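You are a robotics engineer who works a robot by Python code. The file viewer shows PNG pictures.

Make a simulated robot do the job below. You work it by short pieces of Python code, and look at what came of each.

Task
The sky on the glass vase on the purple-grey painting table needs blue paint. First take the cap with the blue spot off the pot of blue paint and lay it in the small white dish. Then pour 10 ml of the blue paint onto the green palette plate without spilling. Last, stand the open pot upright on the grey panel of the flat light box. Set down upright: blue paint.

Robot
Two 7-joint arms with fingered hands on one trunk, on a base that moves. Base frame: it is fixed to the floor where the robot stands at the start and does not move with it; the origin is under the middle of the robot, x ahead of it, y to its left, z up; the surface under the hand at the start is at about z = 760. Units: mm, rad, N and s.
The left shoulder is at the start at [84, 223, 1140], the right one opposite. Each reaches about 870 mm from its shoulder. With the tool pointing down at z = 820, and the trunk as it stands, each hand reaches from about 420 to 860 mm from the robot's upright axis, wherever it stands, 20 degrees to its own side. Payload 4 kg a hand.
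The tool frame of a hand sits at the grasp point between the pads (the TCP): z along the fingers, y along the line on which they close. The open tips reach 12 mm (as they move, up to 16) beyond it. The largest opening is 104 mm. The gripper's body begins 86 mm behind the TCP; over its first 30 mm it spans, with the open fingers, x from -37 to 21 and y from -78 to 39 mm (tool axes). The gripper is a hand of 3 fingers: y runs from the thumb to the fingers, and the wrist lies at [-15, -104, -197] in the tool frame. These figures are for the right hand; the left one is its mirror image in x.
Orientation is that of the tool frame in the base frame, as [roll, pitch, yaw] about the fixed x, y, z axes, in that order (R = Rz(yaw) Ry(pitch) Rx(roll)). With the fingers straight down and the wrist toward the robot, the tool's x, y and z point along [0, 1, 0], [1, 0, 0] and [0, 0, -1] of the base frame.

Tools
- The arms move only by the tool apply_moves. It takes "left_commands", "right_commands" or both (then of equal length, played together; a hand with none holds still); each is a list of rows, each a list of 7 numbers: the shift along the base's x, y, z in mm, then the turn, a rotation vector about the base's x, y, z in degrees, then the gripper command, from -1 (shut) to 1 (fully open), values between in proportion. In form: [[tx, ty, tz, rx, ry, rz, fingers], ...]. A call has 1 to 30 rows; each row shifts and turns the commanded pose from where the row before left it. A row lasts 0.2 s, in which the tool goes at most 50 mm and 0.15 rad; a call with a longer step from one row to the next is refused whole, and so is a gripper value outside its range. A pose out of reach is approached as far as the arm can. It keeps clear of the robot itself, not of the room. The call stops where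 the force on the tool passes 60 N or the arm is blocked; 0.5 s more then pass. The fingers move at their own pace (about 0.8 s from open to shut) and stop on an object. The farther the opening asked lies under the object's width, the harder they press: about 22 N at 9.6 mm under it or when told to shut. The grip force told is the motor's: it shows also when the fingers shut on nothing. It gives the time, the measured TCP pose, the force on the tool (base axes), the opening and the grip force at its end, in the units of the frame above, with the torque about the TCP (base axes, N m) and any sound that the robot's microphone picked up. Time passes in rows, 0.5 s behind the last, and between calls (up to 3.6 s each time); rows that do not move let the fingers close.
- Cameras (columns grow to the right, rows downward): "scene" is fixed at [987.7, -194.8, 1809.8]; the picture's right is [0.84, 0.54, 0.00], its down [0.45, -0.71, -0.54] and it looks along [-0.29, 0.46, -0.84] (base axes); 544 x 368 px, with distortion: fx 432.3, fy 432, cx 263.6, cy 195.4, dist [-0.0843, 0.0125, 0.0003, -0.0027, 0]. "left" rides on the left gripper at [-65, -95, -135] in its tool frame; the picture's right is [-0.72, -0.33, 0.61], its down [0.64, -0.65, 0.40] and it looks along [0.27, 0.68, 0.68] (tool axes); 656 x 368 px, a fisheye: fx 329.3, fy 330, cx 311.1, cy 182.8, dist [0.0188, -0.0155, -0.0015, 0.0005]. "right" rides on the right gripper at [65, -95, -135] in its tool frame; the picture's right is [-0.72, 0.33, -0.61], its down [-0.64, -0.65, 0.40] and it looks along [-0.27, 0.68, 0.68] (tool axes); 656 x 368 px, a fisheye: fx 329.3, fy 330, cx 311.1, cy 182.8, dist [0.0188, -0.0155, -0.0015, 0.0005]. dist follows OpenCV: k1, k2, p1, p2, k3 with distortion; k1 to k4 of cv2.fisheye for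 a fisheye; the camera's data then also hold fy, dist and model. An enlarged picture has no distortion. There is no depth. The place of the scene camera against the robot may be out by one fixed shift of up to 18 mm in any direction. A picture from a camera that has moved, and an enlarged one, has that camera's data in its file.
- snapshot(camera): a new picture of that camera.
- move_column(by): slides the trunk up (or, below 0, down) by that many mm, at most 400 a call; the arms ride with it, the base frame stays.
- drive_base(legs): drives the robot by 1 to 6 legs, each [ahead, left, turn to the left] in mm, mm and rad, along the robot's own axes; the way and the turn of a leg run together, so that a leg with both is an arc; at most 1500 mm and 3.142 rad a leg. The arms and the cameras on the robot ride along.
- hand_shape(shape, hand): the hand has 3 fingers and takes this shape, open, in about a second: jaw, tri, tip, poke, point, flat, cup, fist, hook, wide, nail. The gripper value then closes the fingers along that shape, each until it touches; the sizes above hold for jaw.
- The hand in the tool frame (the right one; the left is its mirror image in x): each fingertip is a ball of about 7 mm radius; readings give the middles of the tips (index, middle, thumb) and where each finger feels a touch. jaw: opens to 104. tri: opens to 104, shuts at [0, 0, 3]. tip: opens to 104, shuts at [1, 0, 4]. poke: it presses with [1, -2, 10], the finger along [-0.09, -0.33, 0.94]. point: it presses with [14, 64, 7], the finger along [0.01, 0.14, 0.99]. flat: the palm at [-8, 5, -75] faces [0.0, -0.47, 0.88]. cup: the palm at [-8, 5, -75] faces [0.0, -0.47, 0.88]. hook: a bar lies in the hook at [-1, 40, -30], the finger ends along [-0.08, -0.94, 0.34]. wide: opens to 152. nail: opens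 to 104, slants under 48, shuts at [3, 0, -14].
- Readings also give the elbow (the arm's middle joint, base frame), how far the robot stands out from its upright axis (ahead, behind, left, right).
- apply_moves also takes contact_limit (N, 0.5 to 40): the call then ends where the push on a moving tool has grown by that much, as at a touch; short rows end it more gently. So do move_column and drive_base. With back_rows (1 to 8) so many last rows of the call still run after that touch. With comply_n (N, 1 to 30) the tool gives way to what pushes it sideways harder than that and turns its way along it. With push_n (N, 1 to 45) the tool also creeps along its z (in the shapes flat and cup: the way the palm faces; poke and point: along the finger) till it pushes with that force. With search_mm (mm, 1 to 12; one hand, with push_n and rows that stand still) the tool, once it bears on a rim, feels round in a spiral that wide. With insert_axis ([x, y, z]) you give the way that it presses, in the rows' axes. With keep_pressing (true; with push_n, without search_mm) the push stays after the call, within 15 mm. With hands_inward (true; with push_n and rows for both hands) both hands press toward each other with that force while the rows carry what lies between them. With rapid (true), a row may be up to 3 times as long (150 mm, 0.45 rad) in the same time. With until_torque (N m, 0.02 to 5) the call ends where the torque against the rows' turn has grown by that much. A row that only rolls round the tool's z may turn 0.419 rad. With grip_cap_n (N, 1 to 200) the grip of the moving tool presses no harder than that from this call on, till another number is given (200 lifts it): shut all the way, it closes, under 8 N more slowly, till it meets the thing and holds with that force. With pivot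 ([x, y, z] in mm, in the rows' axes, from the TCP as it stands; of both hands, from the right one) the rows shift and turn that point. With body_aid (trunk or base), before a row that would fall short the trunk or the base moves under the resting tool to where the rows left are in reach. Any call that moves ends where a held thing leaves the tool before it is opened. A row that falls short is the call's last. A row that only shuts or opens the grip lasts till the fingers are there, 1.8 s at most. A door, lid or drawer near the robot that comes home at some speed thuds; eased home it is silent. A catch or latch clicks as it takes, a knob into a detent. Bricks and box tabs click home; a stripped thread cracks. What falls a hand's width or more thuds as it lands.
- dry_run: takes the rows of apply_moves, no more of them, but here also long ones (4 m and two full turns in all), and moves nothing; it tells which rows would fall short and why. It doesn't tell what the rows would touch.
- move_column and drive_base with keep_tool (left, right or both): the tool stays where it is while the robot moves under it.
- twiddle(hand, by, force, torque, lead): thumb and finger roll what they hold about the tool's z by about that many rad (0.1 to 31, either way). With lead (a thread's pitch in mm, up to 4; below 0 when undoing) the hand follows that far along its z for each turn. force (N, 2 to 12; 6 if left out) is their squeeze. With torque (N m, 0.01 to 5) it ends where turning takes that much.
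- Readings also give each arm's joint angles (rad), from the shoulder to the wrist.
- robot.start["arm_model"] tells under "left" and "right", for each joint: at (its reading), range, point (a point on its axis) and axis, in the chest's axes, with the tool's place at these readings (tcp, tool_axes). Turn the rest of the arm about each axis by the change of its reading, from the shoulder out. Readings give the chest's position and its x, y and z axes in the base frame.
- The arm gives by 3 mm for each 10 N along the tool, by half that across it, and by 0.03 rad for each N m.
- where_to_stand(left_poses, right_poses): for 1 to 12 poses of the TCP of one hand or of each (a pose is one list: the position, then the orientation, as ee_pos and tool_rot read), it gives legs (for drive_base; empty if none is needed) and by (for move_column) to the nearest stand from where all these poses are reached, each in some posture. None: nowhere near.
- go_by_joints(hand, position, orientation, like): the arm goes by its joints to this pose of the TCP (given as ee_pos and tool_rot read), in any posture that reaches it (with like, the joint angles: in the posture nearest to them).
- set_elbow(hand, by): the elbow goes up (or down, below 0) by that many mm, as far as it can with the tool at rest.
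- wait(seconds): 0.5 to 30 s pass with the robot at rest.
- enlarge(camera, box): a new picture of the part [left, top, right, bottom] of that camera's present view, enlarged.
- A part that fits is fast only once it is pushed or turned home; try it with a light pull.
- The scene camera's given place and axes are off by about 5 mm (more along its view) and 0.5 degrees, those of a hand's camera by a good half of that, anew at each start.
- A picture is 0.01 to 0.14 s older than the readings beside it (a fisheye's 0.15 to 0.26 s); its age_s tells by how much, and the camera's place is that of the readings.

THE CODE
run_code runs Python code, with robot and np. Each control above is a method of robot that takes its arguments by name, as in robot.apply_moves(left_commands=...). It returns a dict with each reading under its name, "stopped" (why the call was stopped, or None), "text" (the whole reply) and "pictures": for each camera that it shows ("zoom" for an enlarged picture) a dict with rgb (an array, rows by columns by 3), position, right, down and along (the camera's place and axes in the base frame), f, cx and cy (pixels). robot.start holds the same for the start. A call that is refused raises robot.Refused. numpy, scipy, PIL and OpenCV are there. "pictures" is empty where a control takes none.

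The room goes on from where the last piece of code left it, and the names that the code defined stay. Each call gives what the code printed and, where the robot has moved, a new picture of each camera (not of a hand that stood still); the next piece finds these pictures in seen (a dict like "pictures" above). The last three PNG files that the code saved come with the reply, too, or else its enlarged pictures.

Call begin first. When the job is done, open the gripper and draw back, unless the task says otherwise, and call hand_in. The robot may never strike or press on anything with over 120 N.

Request:
begin()

```text
The code runs in /workdir/runs/start0.
t: 0.0
left_ee_pos: [547.1, 256.5, 1043.2]
left_tool_rot: [-3.14, 0.001, 1.572]
left_contact_force: [-0.7, -0.9, -0.5]
left_ft_torque: [0.01, 0.02, -0.02]
left_opening: 103.8
left_gripper_force: 0.1
left_shape: jaw
left_fingertips: [[-6.1, 58.2, 2.5], [11.0, 59.0, 4.0], [0.0, -59.1, 2.3]]
left_joint angles: [0.721, 0.73, -0.01, 2.087, 0.752, -2.011, 0.55]
left_elbow: [299.4, 409.8, 988.8]
right_ee_pos: [479.6, -171.8, 1055.4]
right_tool_rot: [-3.14, 0.0, 1.571]
right_contact_force: [-0.3, 0.1, 0.6]
right_ft_torque: [-0.04, 0.03, 0.01]
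right_opening: 103.8
right_gripper_force: 0.1
right_shape: jaw
right_fingertips: [[5.7, 57.9, 3.8], [-10.8, 59.1, 4.4], [0.0, -58.7, 1.8]]
right_joint angles: [0.895, 0.909, -0.311, 2.325, 1.011, -2.012, 1.059]
right_elbow: [312.9, -433.0, 1056.3]
trunk travel left (down, up): [-550.0, 390.0]
robot x, y, heading: [-0.8, 0.2, -0.001]
stands out: [623.0, 304.0, 487.0, 511.0]
chest position: [4.1, -0.9, 1134.7]
chest axes: [[1.0, 0.0, -0.0025], [0.0, 1.0, -0.0001], [0.0025, 0.0001, 1.0]]
at 0 s; pictures: scene, right, left
```

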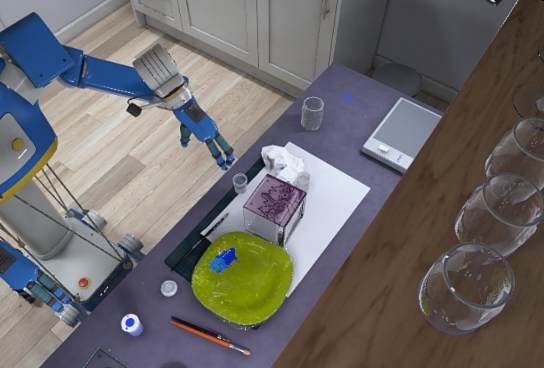

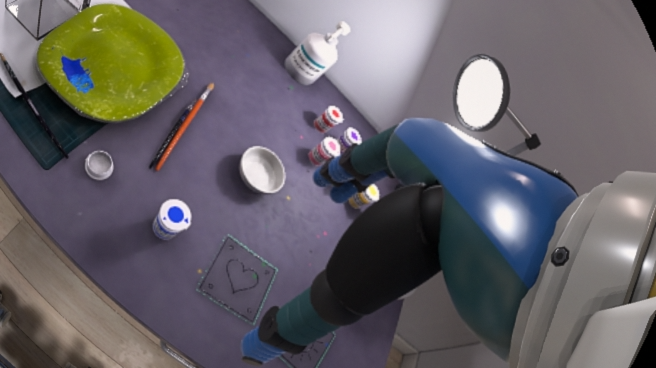

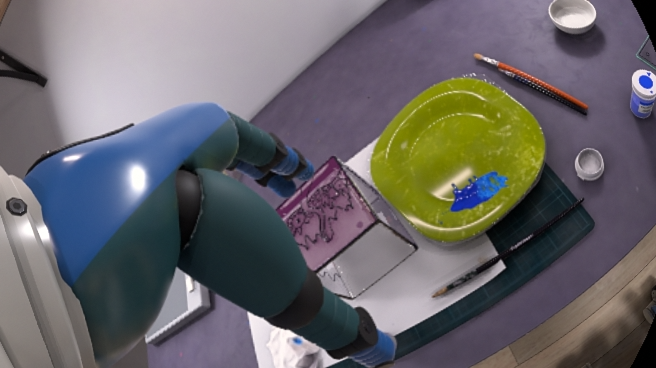

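```python
print(robot.start.keys())
for k,v in robot.start['pictures'].items():
    print(k, {a:(b if a!='rgb' else b.shape) for a,b in v.items()})
print(robot.start['arm_model'])
r=robot.enlarge(camera='scene', box=[90,270,210,368])
print({a:(b if a!='rgb' else b.shape) for a,b in r['pictures']['zoom'].items()})
r=robot.enlarge(camera='right', box=[120,170,220,260])
r=robot.enlarge(camera='scene', box=[340,70,480,200])
```

```text
dict_keys(['stopped', 'text', 't', 'left_ee_pos', 'left_tool_rot', 'left_contact_force', 'left_ft_torque', 'left_opening', 'left_gripper_force', 'left_shape', 'left_fingertips', 'left_joint angles', 'left_elbow', 'right_ee_pos', 'right_tool_rot', 'right_contact_force', 'right_ft_torque', 'right_opening', 'right_gripper_force', 'right_shape', 'right_fingertips', 'right_joint angles', 'right_elbow', 'trunk travel left (down, up)', 'robot x, y, heading', 'stands out', 'chest position', 'chest axes', 'pictures', 'arm_model'])
scene {'position': array([ 987.7, -194.8, 1809.8]), 'right': array([0.8437, 0.5368, 0.    ]), 'down': array([ 0.4512, -0.7092, -0.5418]), 'along': array([-0.2908,  0.4571, -0.8405]), 'f': 432.3, 'cx': 263.6, 'cy': 195.4, 'fy': 432.0, 'dist': array([-0.0843,  0.0125,  0.0003, -0.0027,  0.    ]), 'model': 'radial', 'age_s': 0.079, 'rgb': (368, 544, 3)}
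right {'position': array([ 386. , -106.9, 1190.6]), 'right': array([ 0.325 , -0.7197,  0.6136]), 'down': array([-0.653 , -0.6401, -0.4049]), 'along': array([ 0.6841, -0.2689, -0.678 ]), 'f': 329.3, 'cx': 311.1, 'cy': 182.8, 'fy': 330.0, 'dist': array([ 0.0188, -0.0155, -0.0015,  0.0005]), 'model': 'fisheye', 'age_s': 0.203, 'rgb': (368, 656, 3)}
left {'position': array([ 452.6,  192.1, 1176.9]), 'right': array([-0.3276, -0.7191, -0.613 ]), 'down': array([-0.6526,  0.6413, -0.4036]), 'along': array([ 0.6833,  0.2679, -0.6793]), 'f': 329.3, 'cx': 311.1, 'cy': 182.8, 'fy': 330.0, 'dist': array([ 0.0188, -0.0155, -0.0015,  0.0005]), 'model': 'fisheye', 'age_s': 0.235, 'rgb': (368, 656, 3)}
{'left': {'at': [0.721, 0.72902, -0.01012, 2.08794, 0.75276, -2.01097, 0.54978], 'range': [[-1.15192, 2.96706], [-0.40143, 2.56563], [-2.56563, 2.56563], [0.03491, 2.51327], [-2.86234, 2.86234], [-2.00713, 2.00713], [-3.00197, 3.00197]], 'point': [[67.1, 154.9, 1.1], [80.8, 223.4, 6.0], [138.5, 280.9, -44.7], [295.9, 409.0, -144.2], [359.2, 373.2, -66.1], [436.8, 270.4, 109.2], [470.1, 270.4, 65.4]], 'axis': [[0.0007, -0.9553, -0.2956], [0.7496, -0.1951, 0.6325], [-0.6016, -0.5993, 0.5281], [0.2684, -0.7743, -0.573], [-0.3565, 0.4728, -0.8058], [-0.4159, -0.8526, -0.3163], [-0.605, -0.0003, 0.7963]], 'slides': [False, False, False, False, False, False, False], 'tcp': [542.0, 255.3, -87.6], 'tool_axes': [[-0.0001, 1.0, 0.0002], [1.0, 0.0001, 0.004], [0.004, 0.0002, -1.0]]}, 'right': {'at': [0.89588, 0.90862, -0.31102, 2.32443, 1.01107, -2.01184, 1.06011], 'range': [[-1.15192, 2.96706], [-0.40143, 2.56563], [-2.56563, 2.56563], [0.03491, 2.51327], [-2.86234, 2.86234], [-2.00713, 2.00713], [-3.00197, 3.00197]], 'point': [[67.1, -155.1, 1.0], [83.3, -222.8, 8.5], [144.8, -289.8, -22.2], [310.4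, -433.3, -77.7], [349.0, -359.0, -11.5], [369.4, -187.3, 120.6], [402.7, -187.3, 76.8]], 'axis': [[-0.0007, -0.9554, 0.2954], [-0.623, -0.2306, -0.7475], [0.6414, -0.6976, -0.3193], [-0.2357, -0.5751, 0.7834], [0.0936, 0.7889, 0.6074], [0.6946, -0.4888, 0.5279], [0.6051, 0.0, -0.7962]], 'slides': [False, False, False, False, False, False, False], 'tcp': [474.6, -172.2, -76.2], 'tool_axes': [[0.0, 1.0, 0.0], [1.0, 0.0, 0.0041], [0.0041, 0.0, -1.0]]}}
{'position': array([ 987.7, -194.8, 1809.8]), 'right': array([0.8437, 0.5368, 0.    ]), 'down': array([ 0.4512, -0.7092, -0.5418]), 'along': array([-0.2908,  0.4571, -0.8405]), 'f': 1571.8, 'cx': 692.4, 'cy': -272.5, 'age_s': 0.079, 'rgb': (371, 544, 3)}
at 0 s; pictures: 002_zoom.png, 003_zoom.png, 004_zoom.png
```

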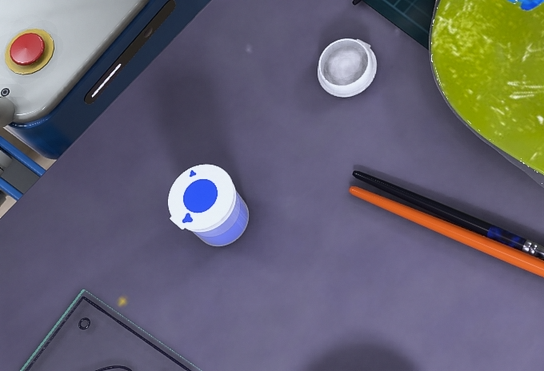

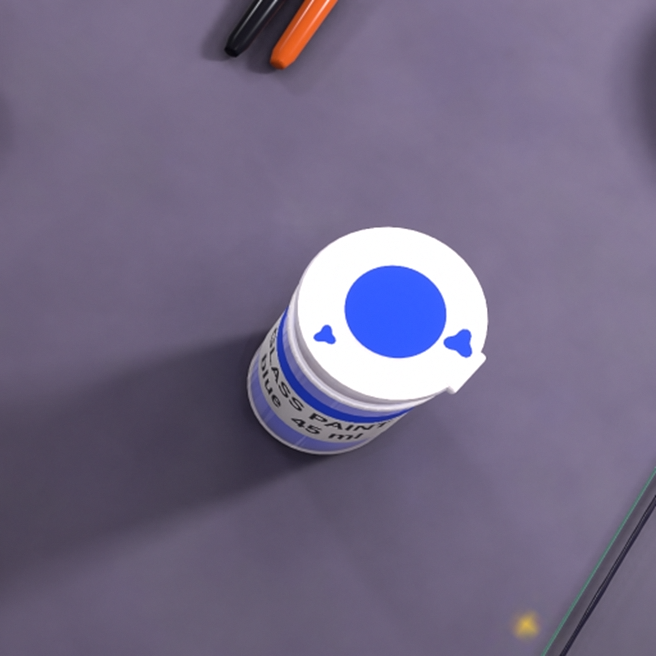

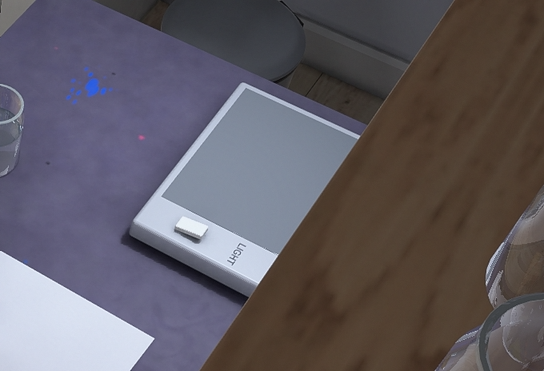

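```python
import cv2
from PIL import Image
from scipy.spatial.transform import Rotation as Rot
np.set_printoptions(precision=2, suppress=True, linewidth=150)
def ray(p,u,v):
    fy=p.get('fy',p['f'])
    K=np.array([[p['f'],0,p['cx']],[0,fy,p['cy']],[0,0,1.]])
    pt=np.array([[[u,v]]],float)
    m=p.get('model')
    if m=='fisheye': x,y=cv2.fisheye.undistortPoints(pt,K,np.array(p['dist'],float))[0,0]
    elif m=='radial': x,y=cv2.undistortPoints(pt,K,np.array(p['dist'],float))[0,0]
    else: x,y=(u-p['cx'])/p['f'],(v-p['cy'])/fy
    d=x*p['right']+y*p['down']+p['along']
    return np.array(p['position'],float), d/np.linalg.norm(d)
def onz(p,u,v,z):
    o,d=ray(p,u,v); return o+d*(z-o[2])/d[2]
def proj(p,X):
    X=np.atleast_2d(np.array(X,float))-p['position']
    c=np.stack([X@p['right'],X@p['down'],X@p['along']],1)
    fy=p.get('fy',p['f'])
    K=np.array([[p['f'],0,p['cx']],[0,fy,p['cy']],[0,0,1.]])
    m=p.get('model')
    if m=='fisheye': return cv2.fisheye.projectPoints(c[None],np.zeros(3),np.zeros(3),K,np.array(p['dist'],float))[0][0]
    if m=='radial': return cv2.projectPoints(c,np.zeros(3),np.zeros(3),K,np.array(p['dist'],float))[0][:,0]
    return np.stack([p['f']*c[:,0]/c[:,2]+p['cx'],fy*c[:,1]/c[:,2]+p['cy']],1)
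def tri(rays):
    A=np.zeros((3,3));b=np.zeros(3)
    for o,d in rays:
        M=np.eye(3)-np.outer(d,d);A+=M;b+=M@o
    X=np.linalg.solve(A,b)
    return X,[np.linalg.norm(np.cross(X-o,d)) for o,d in rays]
P0=robot.start['pictures']
print('cap',tri([ray(P0['scene'],130,322),ray(P0['right'],176,214),ray(P0['left'],645,81)]))
print('cap',tri([ray(P0['right'],176,214),ray(P0['left'],645,81)]))
print('dish',tri([ray(P0['right'],263,169),ray(P0['left'],573,12)]))
print('lid',tri([ray(P0['scene'],169,288),ray(P0['right'],99,164),ray(P0['left'],590,163)]))
print('brush tip',tri([ray(P0['scene'],250,353),ray(P0['right'],213,83),ray(P0['left'],474,55)]))
print('brush end',tri([ray(P0['scene'],171,322),ray(P0['right'],157,169),ray(P0['left'],587,111)]))
print('blue',tri([ray(P0['scene'],224,260),ray(P0['right'],77,73),ray(P0['left'],479,191)]))
for uv in [(362,150),(402,97),(438,114),(405,173),(370,141),(313,122),(335,64),(40,368)]: print(uv,onz(P0['scene'],*uv,770))
Z1=robot.enlarge(camera='right', box=[145,190,200,245])['pictures']['zoom']
Z2=robot.enlarge(camera='left', box=[606,60,656,125])['pictures']['zoom']
Z3=robot.enlarge(camera='right', box=[230,90,400,230])['pictures']['zoom']
```

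```text
cap (array([ 566.95, -116.2 ,  813.38]), [np.float64(2.043611445925697), np.float64(2.2823642377782307), np.float64(3.549060442317531)])
cap (array([ 563.97, -114.07,  818.85]), [np.float64(1.9015651202660022), np.float64(1.901565120265893)])
dish (array([ 733.68, -178.17,  795.37]), [np.float64(1.1698002971655566), np.float64(1.169800297165651)])
lid (array([570.49,  10.02, 762.56]), [np.float64(2.648975392509142), np.float64(3.4871976783929037), np.float64(4.171002775825312)])
brush tip (array([836.01, -14.53, 766.3 ]), [np.float64(1.0715810544825388), np.float64(1.9529617250264861), np.float64(1.596859839460368)])
brush end (array([628.33, -54.48, 754.91]), [np.float64(2.331720772508658), np.float64(4.870056998482207), np.float64(5.179480174430229)])
blue (array([647.26, 146.83, 770.01]), [np.float64(1.744751132993744), np.float64(3.481978334899236), np.float64(3.696823403211756)])
(362, 150) [795.09 675.15 770.  ]
(402, 97) [812.41 962.28 770.  ]
(438, 114) [945.35 955.32 770.  ]
(405, 173) [942.7  665.69 770.  ]
(370, 141) [800.96 721.99 770.  ]
(313, 122) [611.18 694.53 770.  ]
(335, 64) [542.65 985.94 770.  ]
(40, 368) [ 445.86 -314.05  770.  ]
at 0 s; pictures: 005_zoom.png, 006_zoom.png, 007_zoom.png
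```

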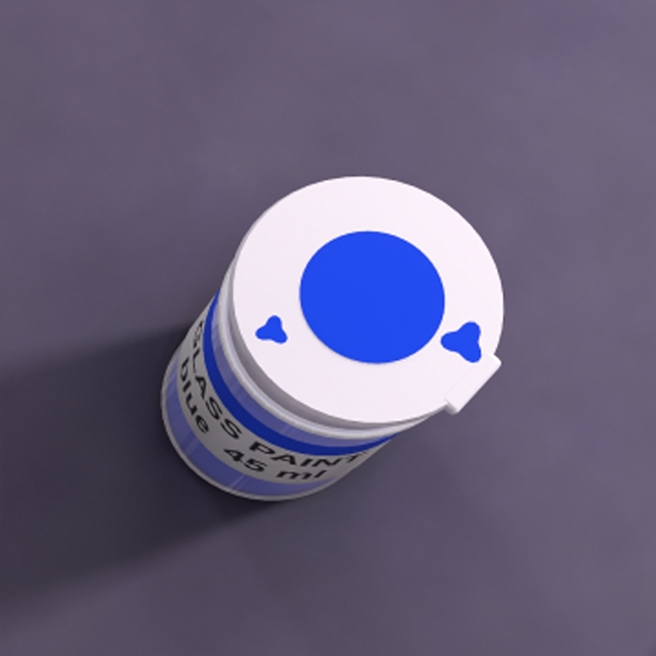

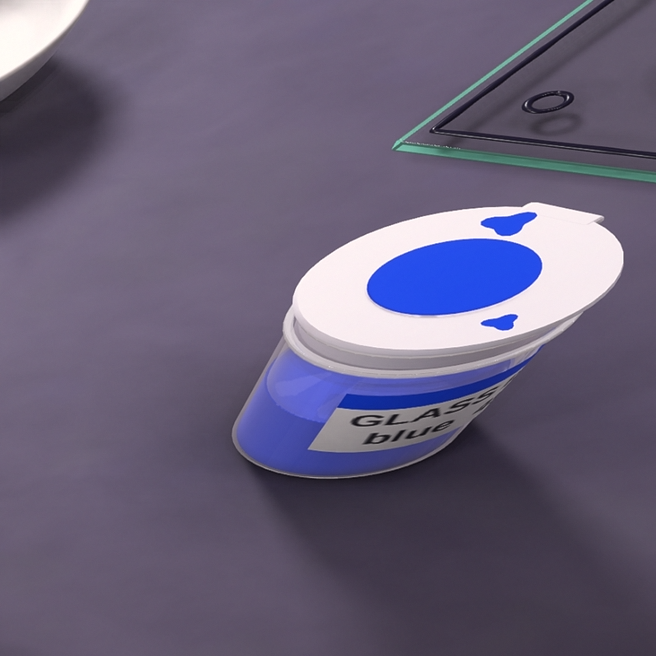

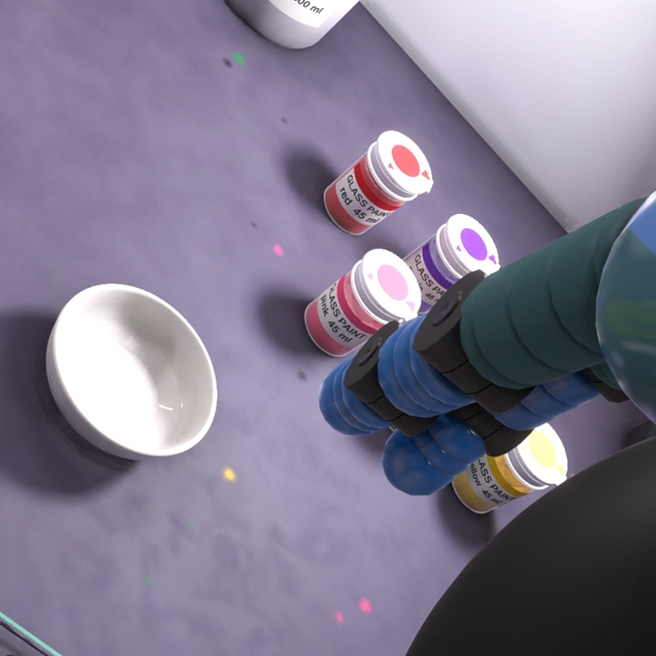

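```python
import time
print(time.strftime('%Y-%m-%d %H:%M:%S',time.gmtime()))
S={'r':robot.start}
def upd(r):
    if 'left_ee_pos' in r: S['r']=r
    return r
def pose(h):
    r=S['r']; return np.array(r[h+'_ee_pos'],float), Rot.from_euler('xyz',r[h+'_tool_rot'])
G={'left':1.0,'right':1.0}
def rows_to(p0,R0,p1,R1,g,step=30,rstep=0.1,n=None):
    d=np.array(p1,float)-p0; rv=(R1*R0.inv()).as_rotvec()
    if n is None: n=max(1,int(np.ceil(max(np.linalg.norm(d)/step,np.linalg.norm(rv)/rstep))))
    return [list(d/n)+list(np.degrees(rv)/n)+[g] for _ in range(n)]
def brief(r,h):
    print(h,'t',r['t'],'pos',r[h+'_ee_pos'],'rot',r[h+'_tool_rot'],'F',r[h+'_contact_force'],'T',r[h+'_ft_torque'],'open',r[h+'_opening'],'gf',r[h+'_gripper_force'],'stopped',r['stopped'])
def play(h,rows,quiet=False,**kw):
    for i in range(0,len(rows),30):
        r=upd(robot.apply_moves(**{h+'_commands':[[float(x) for x in q] for q in rows[i:i+30]]},**kw))
        if r['stopped']: break
    G[h]=rows[-1][6]
    if not quiet: brief(r,h)
    return r
def goto(h,p=None,R=None,g=None,step=30,rstep=0.1,quiet=False,**kw):
    p0,R0=pose(h)
    if p is None:p=p0
    if R is None:R=R0
    if g is None:g=G[h]
    return play(h,rows_to(p0,R0,p,R,g,step,rstep),quiet=quiet,**kw)
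def dry(h,poses):
    p0,R0=pose(h);rows=[]
    for p,R in poses:
        rows+=rows_to(p0,R0,p,R,G[h],n=1);p0,R0=np.array(p,float),R
    r=robot.dry_run(**{h+'_commands':[[float(x) for x in q] for q in rows]})
    print(r['text']);return r
def zoomat(cam,X,half,p=None):
    p=p or robot.snapshot(camera=cam)['pictures'][cam]
    u,v=proj(p,X)[0]
    H,W=p['rgb'].shape[:2]
    u=min(max(u,half),W-half);v=min(max(v,half),H-half)
    return robot.enlarge(camera=cam,box=[int(u-half),int(v-half),int(u+half),int(v+half)])['pictures']['zoom']
def save(img,name): Image.fromarray(np.asarray(img,np.uint8)).save(name)
for uv in [(517,0),(400,175),(272,366)]:
    print([onz(P0['scene'],*uv,z) for z in (1200,1300,1400)])
for uv in [(335,64),(200,205),(100,305),(42,366)]: print('edge',onz(P0['scene'],*uv,760))
r=goto('right',[479.6,-171.8,900])
print(r['text'])
Za=zoomat('right',[565,-115,790],40,r['pictures']['right'])
Zb=zoomat('right',[570,10,765],30,r['pictures']['right'])
```

```text
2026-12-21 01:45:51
[array([1004.94,  985.74, 1200.  ]), array([1002.11,  792.15, 1300.  ]), array([ 999.29,  598.55, 1400.  ])]
[array([ 955.43,  300.95, 1200.  ]), array([ 960.73,  219.65, 1300.  ]), array([ 966.02,  138.35, 1400.  ])]
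[array([ 933.89,  -88.58, 1200.  ]), array([ 942.71, -106.  , 1300.  ]), array([ 951.54, -123.42, 1400.  ])]
edge [538.37 997.3  760.  ]
edge [489.03 251.33 760.  ]
edge [ 453.91 -121.45  760.  ]
edge [ 441.25 -309.24  760.  ]
right t 2.5 pos [479.4, -172.8, 900.5] rot [-3.14, 0.0, 1.571] F [0.4, 0.8, -0.2] T [0.05, -0.02, 0.01] open 103.8 gf 0.2 stopped None
t: 2.5
left_ee_pos: [547.2, 256.4, 1043.2]
left_tool_rot: [-3.14, 0.001, 1.572]
left_contact_force: [0.0, 0.1, -0.7]
left_ft_torque: [0.0, -0.01, -0.01]
left_opening: 103.8
left_gripper_force: 0.0
left_shape: jaw
left_fingertips: [[-6.1, 58.2, 2.5], [11.0, 59.0, 4.0], [0.0, -59.1, 2.3]]
left_joint angles: [0.724, 0.73, -0.01, 2.086, 0.754, -2.012, 0.55]
left_elbow: [297.7, 407.9, 989.4]
right_ee_pos: [479.4, -172.8, 900.5]
right_tool_rot: [-3.14, 0.0, 1.571]
right_contact_force: [0.4, 0.8, -0.2]
right_ft_torque: [0.05, -0.02, 0.01]
right_opening: 103.8
right_gripper_force: 0.2
right_shape: jaw
right_fingertips: [[5.7, 57.9, 3.8], [-10.8, 59.1, 4.4], [0.0, -58.7, 1.8]]
right_joint angles: [0.641, 1.052, -0.649, 2.377, 0.707, -1.602, 1.162]
right_elbow: [246.3, -475.0, 1022.5]
right joints allow a turn about the tool's z of: [1.571, -4.189]
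trunk travel left (down, up): [-550.0, 390.0]
robot x, y, heading: [-0.8, 0.2, -0.001]
stands out: [623.0, 304.0, 487.0, 548.0]
chest position: [2.4, 0.2, 1132.9]
chest axes: [[1.0, 0.0, -0.0023], [0.0, 1.0, 0.0], [0.0023, 0.0, 1.0]]
Traceback (most recent call last):
  File "code3", line 48, in <module>
    Za=zoomat('right',[565,-115,790],40,r['pictures']['right'])
                                        ~~~~~~~~~~~~~^^^^^^^^^
KeyError: 'right'
at 2 s; pictures: scene, right
```

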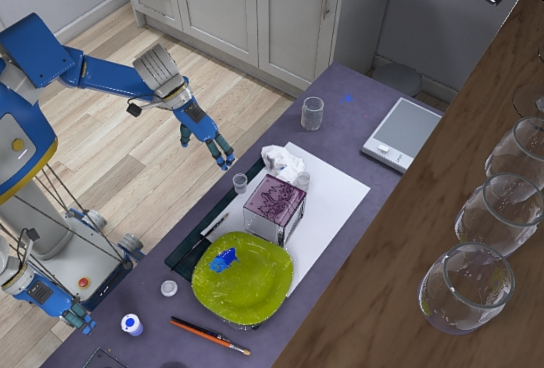

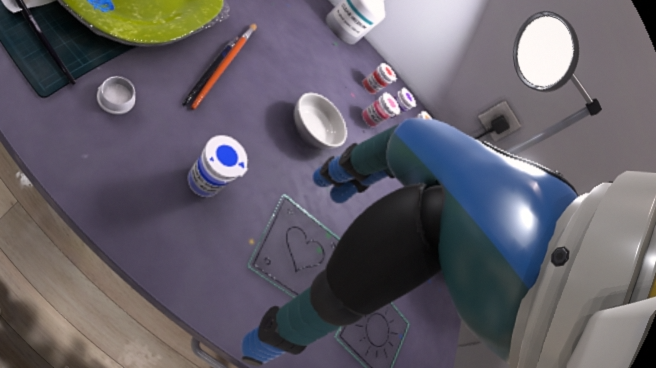

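```python
PR1=seen['right']
Za=zoomat('right',[565,-115,790],42,PR1)
Zb=zoomat('right',[570,10,765],30,PR1)
Zc=zoomat('right',[733,-178,785],40,PR1)
```

```text
at 2 s; pictures: 010_zoom.png, 011_zoom.png, 012_zoom.png
```

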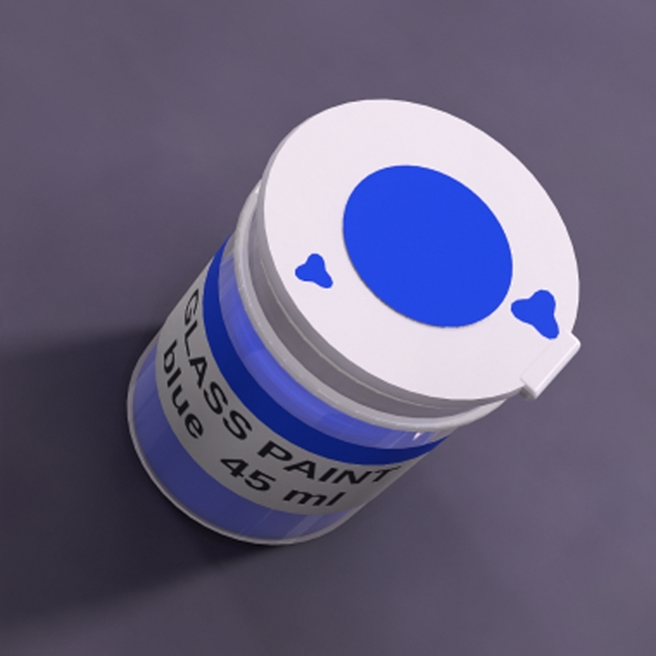

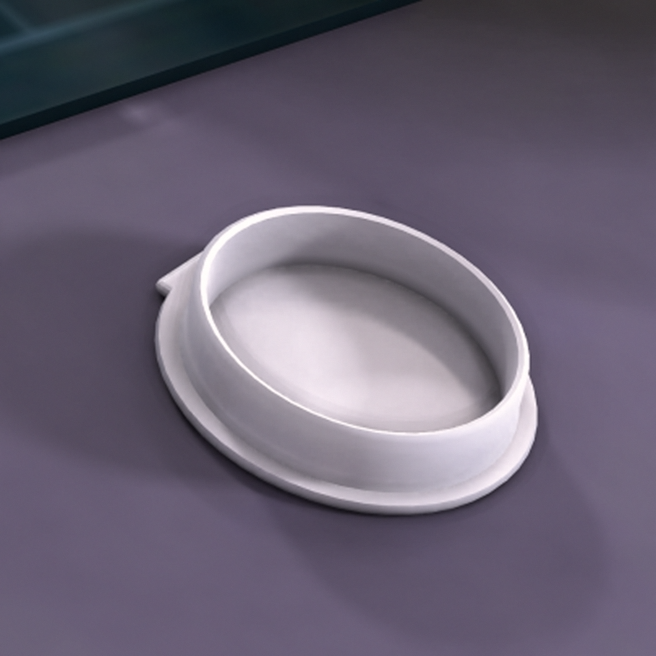

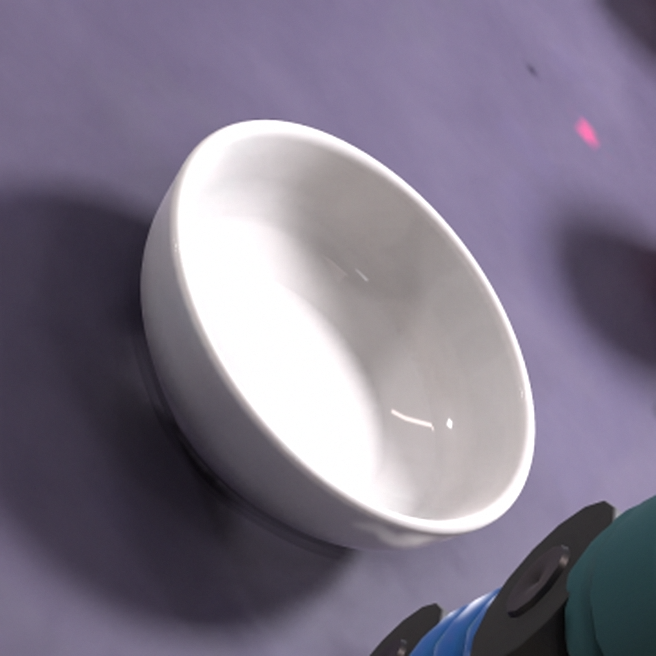

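```python
def upright(p,X,width_mm,N=800,up=(0,0,1)):
    o=np.array(p['position'],float);a=np.array(X,float)-o;D=np.linalg.norm(a);a/=D
    rt=np.cross(a,up);rt/=np.linalg.norm(rt);dn=np.cross(a,rt)
    f=N*D/width_mm
    uu,vv=np.meshgrid(np.arange(N),np.arange(N))
    pts=o+100*(a+((uu-N/2)/f)[...,None]*rt+((vv-N/2)/f)[...,None]*dn)
    uv=proj(p,pts.reshape(-1,3)).reshape(N,N,2).astype(np.float32)
    img=cv2.remap(np.ascontiguousarray(p['rgb']),uv[...,0],uv[...,1],cv2.INTER_CUBIC)
    return dict(rgb=img,position=o,right=rt,down=dn,along=a,f=f,cx=N/2,cy=N/2)
def circ(c,r,n=(0,0,1),k=120):
    n=np.array(n,float);n/=np.linalg.norm(n)
    a=np.cross(n,[0.3,1,0.1]);a/=np.linalg.norm(a);b=np.cross(n,a)
    t=np.linspace(0,2*np.pi,k)
    return np.array(c,float)+r*(np.cos(t)[:,None]*a+np.sin(t)[:,None]*b)
def draw(p,curves,img=None,col=(255,0,0)):
    img=np.ascontiguousarray(p['rgb']).copy() if img is None else img
    for c in curves:
        for u,v in proj(p,c):
            if abs(u)<5000 and abs(v)<5000: cv2.circle(img,(int(round(u)),int(round(v))),1,col,-1)
    return img
def bluespot(p):
    im=p['rgb'].astype(int)
    m=((im[...,2]>190)&(im[...,0]<90)&(im[...,1]<130)).astype(np.uint8)
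    n,lab,st,cen=cv2.connectedComponentsWithStats(m)
    o=np.argsort(-st[1:,4])+1
    return [(cen[i],st[i,4]) for i in o[:3]]
for z in (Z1,Z2,Za): print(bluespot(z))
for i in range(3):
    print(tri([ray(z,*bluespot(z)[i][0]) for z in (Z1,Za)]), tri([ray(z,*bluespot(z)[i][0]) for z in (Z1,Z2,Za)]))
def Rside(h,az,pitch):
    az=np.radians(az);pt=np.radians(pitch)
    z=np.array([np.cos(az)*np.cos(pt),np.sin(az)*np.cos(pt),-np.sin(pt)])
    y=np.array([-np.sin(az),np.cos(az),0.])
    if h=='right': y=-y
    x=np.cross(y,z)
    return Rot.from_matrix(np.stack([x,y,z],1))
for az in (-30,-50,-70,-90):
    print('AZ',az)
    R=Rside('left',az,25)
    dry('left',[([520,0,950],R),([565,-115,785],R)])
```

```text
[(array([371.69, 296.88]), np.int32(14814)), (array([464.01, 341.58]), np.int32(986)), (array([272.1 , 330.46]), np.int32(484))]
[(array([454.21, 276.17]), np.int32(9817)), (array([508.22, 223.04]), np.int32(707)), (array([501.11, 321.89]), np.int32(299))]
[(array([427.39, 245.63]), np.int32(20400)), (array([537.7, 312.6]), np.int32(1351)), (array([278.1, 373.5]), np.int32(1050))]
(array([ 570.51, -114.95,  807.56]), [np.float64(0.19820420344838538), np.float64(0.19820420344842632)]) (array([ 562.8 , -114.52,  817.78]), [np.float64(2.540391193316859), np.float64(2.1132112228259845), np.float64(0.44293942490199056)])
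(array([ 573.62, -130.43,  807.62]), [np.float64(0.17450418312725863), np.float64(0.17450418312726854)]) (array([ 565.96, -129.46,  817.63]), [np.float64(2.501364960516746), np.float64(2.0580588390398096), np.float64(0.475649603306387)])
(array([ 582.06, -109.81,  749.91]), [np.float64(2.5955792862229266), np.float64(2.5955792862228906)]) (array([ 549.17, -110.02,  809.08]), [np.float64(6.80825230554947), np.float64(1.9373647527848297), np.float64(6.717719936511472)])
AZ -30
every row is in reach
left fingertips at the last pose, as now bent (base frame): [[597.0, -68.0, 790.0], [593.0, -64.0, 775.0], [536.0, -168.0, 785.0]]
AZ -50
every row is in reach
left fingertips at the last pose, as now bent (base frame): [[612.0, -83.0, 790.0], [608.0, -77.0, 775.0], [520.0, -155.0, 785.0]]
AZ -70
every row is in reach
left fingertips at the last pose, as now bent (base frame): [[620.0, -101.0, 790.0], [619.0, -95.0, 775.0], [509.0, -138.0, 785.0]]
AZ -90
every row is in reach
left fingertips at the last pose, as now bent (base frame): [[622.0, -121.0, 790.0], [623.0, -115.0, 775.0], [505.0, -118.0, 785.0]]
at 2 s; pictures: scene
```

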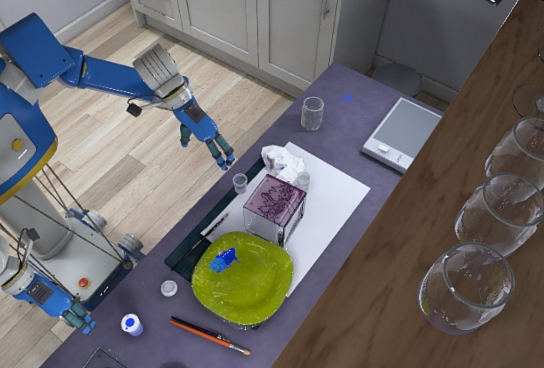

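```python
Rdown=Rot.from_matrix(np.array([[0,1,0],[1,0,0],[0,0,-1.]]).T)
def Rd(yaw,tilt=0):
    # yaw about z (deg); tilt>0 points fingers forward
    return Rot.from_euler('z',yaw,degrees=True)*Rot.from_euler('y',-tilt,degrees=True)*Rdown
views=[]
def grab(h,X,half=40):
    r=robot.snapshot(camera=h);p=r['pictures'][h]
    z=zoomat(h,X,half,p)
    pp,R=pose(h)
    v=dict(h=h,full=p,zoom=z,tcp=pp,R=R);views.append(v);return v
views.append(dict(h='right',full=P0['right'],zoom=Z1,tcp=np.array(robot.start['right_ee_pos']),R=Rot.from_euler('xyz',robot.start['right_tool_rot'])))
views.append(dict(h='right',full=PR1,zoom=Za,tcp=pose('right')[0],R=pose('right')[1]))
ps=[([560,-130,900],Rd(0)),([560,-150,900],Rd(50)),([580,-170,900],Rd(95)),([540,-150,900],Rd(40,30))]
dry('right',ps)
for p,R in ps:
    goto('right',p,R)
    robot.wait(seconds=0.5)
    grab('right',[567,-115,795],50)
```

```text
every row is in reach
right fingertips at the last pose, as now bent (base frame): [[575.0, -111.0, 927.0], [587.0, -124.0, 926.0], [501.0, -181.0, 869.0]]
right t 3.7 pos [561.1, -128.8, 902.8] rot [-3.139, 0.002, 1.571] F [-0.6, -0.3, -0.3] T [-0.02, 0.04, -0.01] open 103.8 gf 0.0 stopped None
right t 7.0 pos [558.1, -150.6, 897.3] rot [3.137, -0.003, 2.446] F [-0.1, -0.2, 0.5] T [-0.01, -0.03, -0.01] open 103.8 gf 0.0 stopped None
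right t 9.6 pos [580.8, -170.1, 899.8] rot [-3.139, 0.001, -3.054] F [0.9, 0.4, 0.0] T [0.01, 0.01, 0.0] open 103.8 gf 0.1 stopped None
right t 12.7 pos [539.9, -150.9, 900.0] rot [2.614, -0.003, 2.262] F [-0.3, 0.2, -0.6] T [0.01, -0.04, -0.03] open 103.8 gf 0.1 stopped None
at 13 s; pictures: scene, right, 026_zoom.png, 030_zoom.png, 034_zoom.png
```

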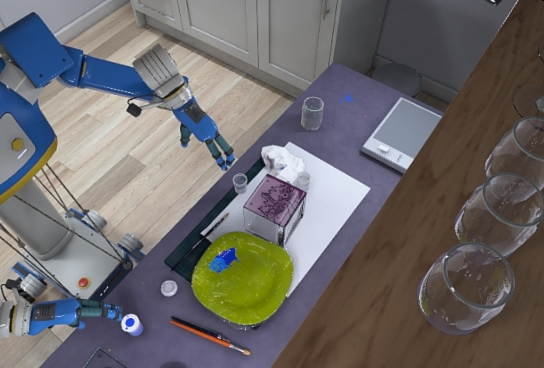

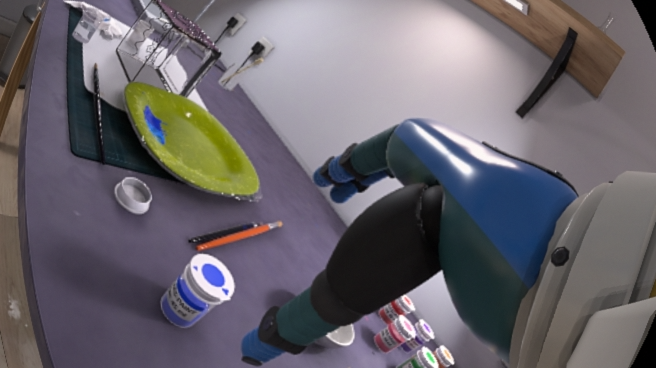

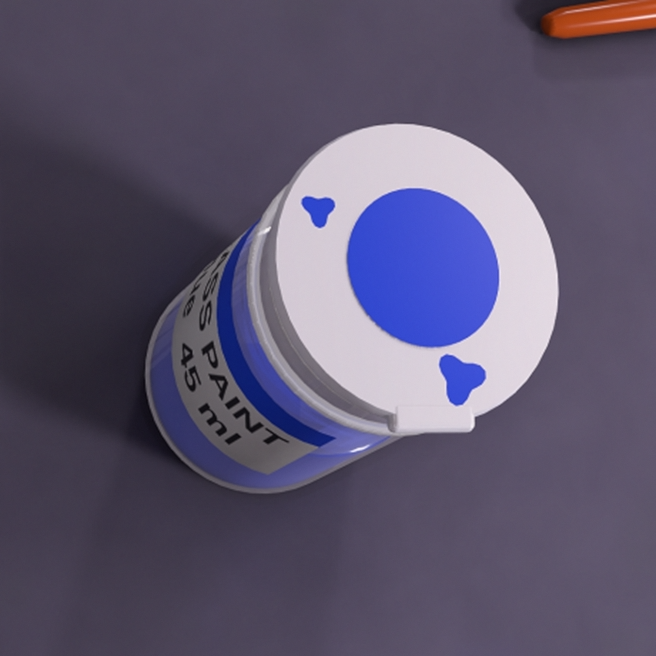

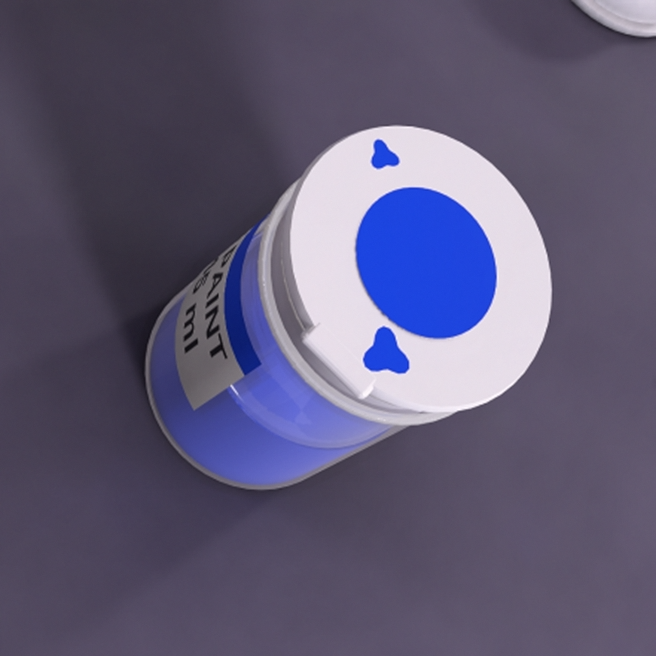

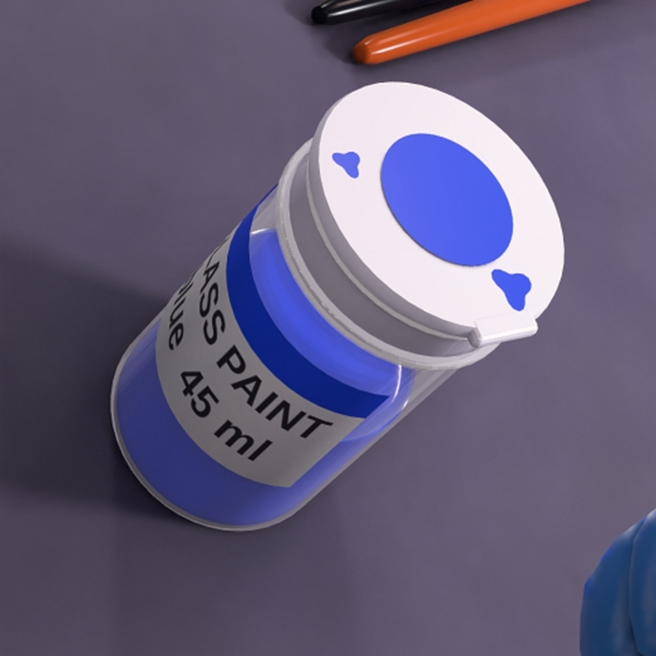

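```python
ps=[([500,-170,880],Rd(40,55))]
dry('right',ps)
for p,R in ps:
    goto('right',p,R)
    robot.wait(seconds=0.5)
    v=grab('right',[567,-115,790],55)
print(v['full']['position'], proj(v['full'],[567,-115,790]))
U=upright(v['zoom'],[567,-115,788],80);save(U['rgb'],'u.png')
U2=upright(views[-2]['zoom'],[567,-115,788],80);save(U2['rgb'],'u2.png')
for v in views: print(bluespot(v['zoom']))
```

```text
every row is in reach
right fingertips at the last pose, as now bent (base frame): [[523.0, -142.0, 926.0], [535.0, -154.0, 926.0], [475.0, -190.0, 831.0]]
right t 14.9 pos [498.3, -169.6, 881.2] rot [2.184, 0.002, 2.268] F [0.5, 0.6, 0.4] T [0.0, 0.02, -0.03] open 103.6 gf 0.1 stopped None
[ 332.4 -225.   880.5] [[201.99 309.98]]
[(array([371.69, 296.88]), np.int32(14814)), (array([464.01, 341.58]), np.int32(986)), (array([272.1 , 330.46]), np.int32(484))]
[(array([427.39, 245.63]), np.int32(20400)), (array([537.7, 312.6]), np.int32(1351)), (array([278.1, 373.5]), np.int32(1050))]
[(array([415.46, 267.68]), np.int32(20330)), (array([517.94, 313.31]), np.int32(1330)), (array([309.09, 320.48]), np.int32(726))]
[(array([423.1 , 267.37]), np.int32(18194)), (array([460.39, 377.82]), np.int32(1308)), (array([318.22, 209.19]), np.int32(491))]
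[(array([425.82, 262.39]), np.int32(16155)), (array([385.51, 353.38]), np.int32(1296)), (array([383.01, 155.53]), np.int32(475))]
[(array([450.42, 199.73]), np.int32(11425)), (array([314.31, 325.97]), np.int32(5891)), (array([512.58, 286.92]), np.int32(859))]
[(array([398.81, 386.56]), np.int32(16)), (array([389.67, 397.33]), np.int32(12)), (array([379.62, 409.12]), np.int32(8))]
at 15 s; pictures: scene, right, u.png, u2.png
```

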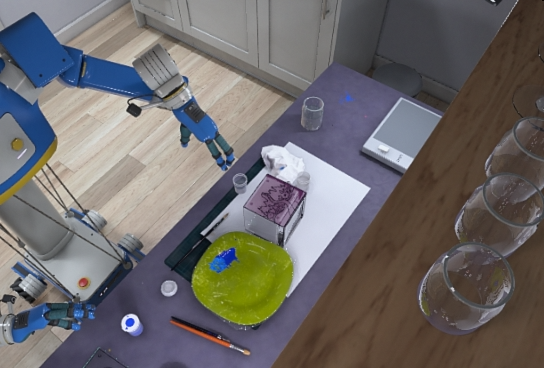

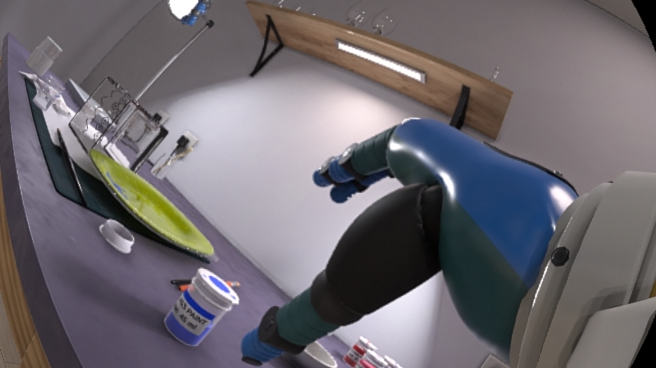

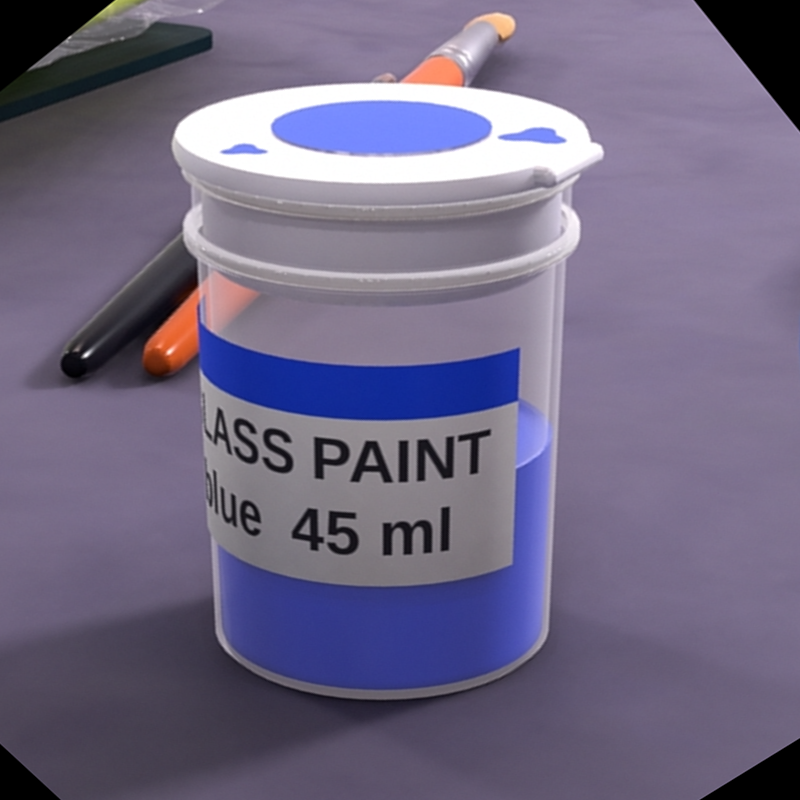

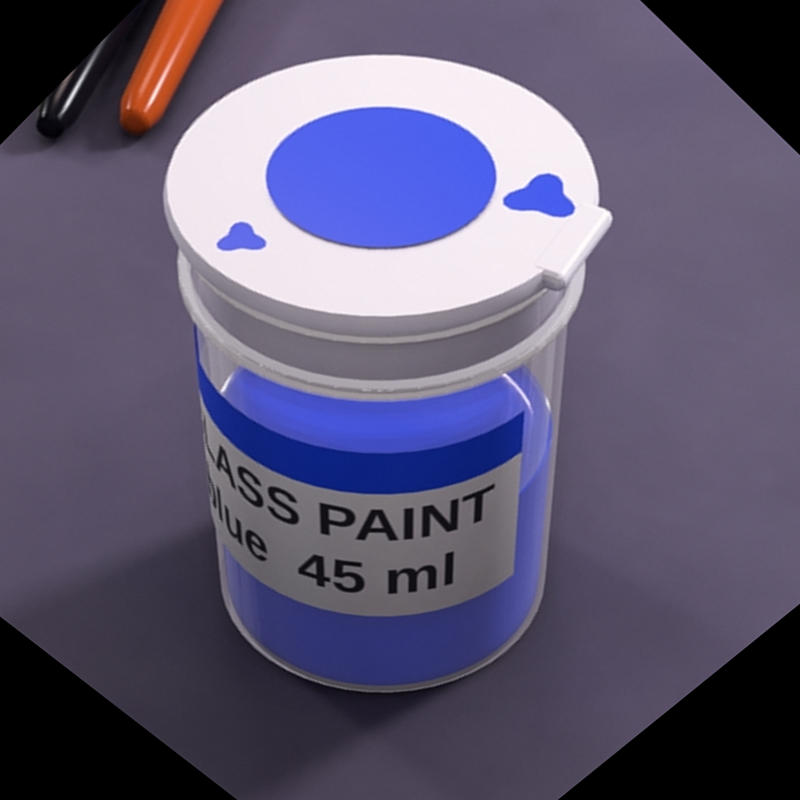

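```python
from scipy.optimize import least_squares
CAL={'left':np.zeros(6),'right':np.zeros(6)}
def corr(p,R,c):
    # c: translation (tool axes, mm), rotation (tool axes, deg)
    q=dict(p);dR=(R*Rot.from_rotvec(np.radians(c[3:]))*R.inv())
    q['position']=np.array(p['position'],float)+R.apply(c[:3])
    for k in ('right','down','along'): q[k]=dR.apply(p[k])
    return q
def spots(z):
    im=z['rgb'].astype(int)
    m=((im[...,2]-im[...,0]>70)&(im[...,2]>150)).astype(np.uint8)
    n,lab,st,cen=cv2.connectedComponentsWithStats(m)
    out=[]
    g=im.mean(2)
    for i in range(1,n):
        if st[i,4]<100: continue
        mm=(lab==i).astype(np.uint8)
        ring=(cv2.dilate(mm,np.ones((9,9)))>0)&~(cv2.dilate(mm,np.ones((5,5)))>0)
        w=np.mean((g[ring]>150)&(np.abs(im[...,2]-im[...,0])[ring]<30))
        if w>0.7: out.append((st[i,4],cen[i]))
    out.sort(key=lambda a:-a[0])
    return np.array([o[1] for o in out[:3]])
for v in views:
    v['uv']=spots(v['zoom']);print(v['uv'].ravel())
def ba(vs,X0,c0=np.zeros(6)):
    def res(x):
        c=x[:6];X=x[6:].reshape(-1,3);o=[c[:3]/2.5*0.3,c[3:]/0.3*0.3]
        for v in vs:
            q=corr(v['zoom'],v['R'],c);k=len(v['uv'])
            D=np.linalg.norm(X[0]-q['position'])
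            o.append(((proj(q,X[:k])-v['uv'])*D/q['f']).ravel())
        return np.concatenate(o)
    s=least_squares(res,np.r_[c0,np.ravel(X0)])
    print('cal',s.x[:6],'\nX',s.x[6:].reshape(-1,3),'\nres',s.fun[6:].reshape(-1,2).T)
    return s.x[:6],s.x[6:].reshape(-1,3)
c,X=ba(views,[[567,-115,815],[570,-130,815],[555,-108,815]])
CAL['right']=c
```

```text
[371.74 296.84 463.98 341.46 272.02 330.47]
[427.28 245.69 537.81 312.72 314.24 271.38]
[415.56 267.62 518.04 313.39 309.   320.5 ]
[422.62 267.33 460.19 377.77 318.1  209.02]
[425.78 262.4  385.48 353.36 382.95 155.44]
[446.83 199.2  512.47 286.95 347.87 162.38]
[470.66 153.01 535.91 212.48 399.97 114.08]
cal [ 2.08 -0.85 -6.26  0.28  0.06  0.02] 
X [[ 566.36 -112.75  815.93]
 [ 569.37 -127.97  816.16]
 [ 552.55 -104.78  816.12]] 
res [[-0.05 -0.11 -0.07  0.42  0.37  0.34 -0.43 -0.52 -0.58 -0.39 -0.44 -0.53 -0.06 -0.18 -0.04  0.43  0.39  0.52  0.22  0.33  0.35]
 [ 0.05 -0.04 -0.01  0.1  -0.02  0.01  0.02  0.06  0.05 -0.87 -0.74 -0.82  0.19  0.36  0.28  0.22  0.21  0.33  0.22  0.08  0.21]]
at 15 s; pictures: none, as the robot has not moved
```

```python
def sphere_outline(p,c,r): return circ(c,r,np.array(c)-p['position'],60)
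def tips(h):
    pp,R=pose(h);return pp+R.apply(np.array(S['r'][h+'_fingertips']))
r=upd(robot.wait(seconds=0.5))
pp,R=pose('right');T=tips('right')
ims=[]
for box in ([300,150,370,220],[228,310,286,368]):
    z=robot.enlarge(camera='right',box=box)['pictures']['zoom']
    q=corr(z,R,CAL['right'])
    img=draw(z,[sphere_outline(z,t,7) for t in T])
    img=draw(q,[sphere_outline(q,t,7) for t in T],img,(0,255,0))
    ims.append(img)
save(np.hstack(ims),'t.png')
```

```text
at 16 s; pictures: scene, t.png
```

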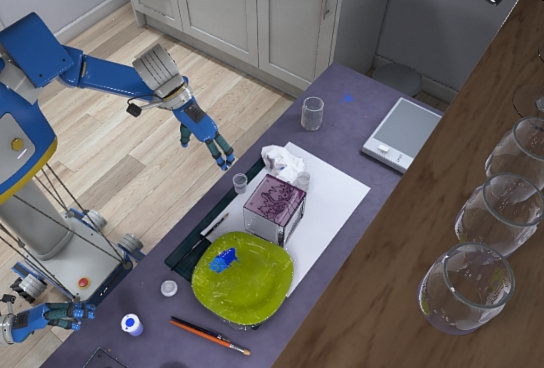

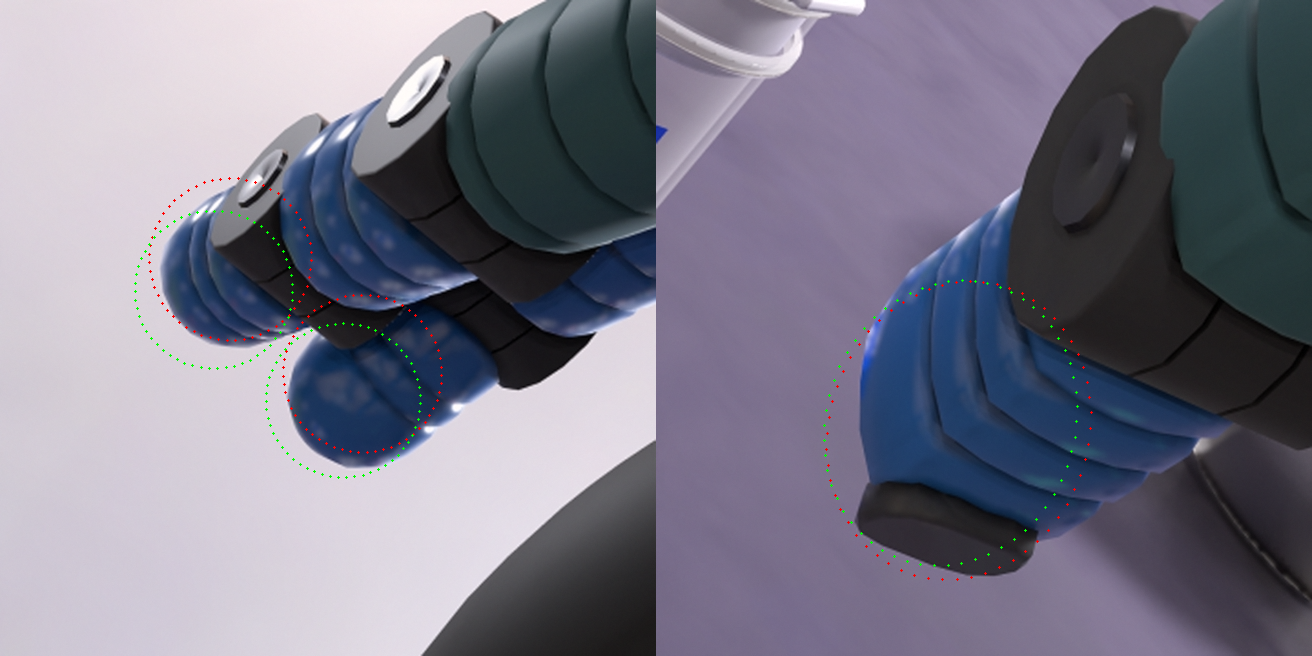

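```python
def cz(v): return corr(v['zoom'],v['R'],CAL[v['h']])
C0=np.array([566.4,-112.7])
def show_pot(v,circs,name,w=76,zc=788,N=1000,C=None):
    C=C0 if C is None else C
    U=upright(cz(v),[*C,zc],w,N)
    img=draw(U,[circ([*C,z],r,k=70) for z,r in circs]);save(img,name);return U
circs=[(815.9,20),(813.7,20),(806,19.3),(759,18),(786,17)]
Ua=show_pot(views[6],circs,'a.png');Ub=show_pot(views[5],circs,'b.png');Uc=show_pot(views[4],circs,'c.png')
```

```text
at 16 s; pictures: a.png, b.png, c.png
```

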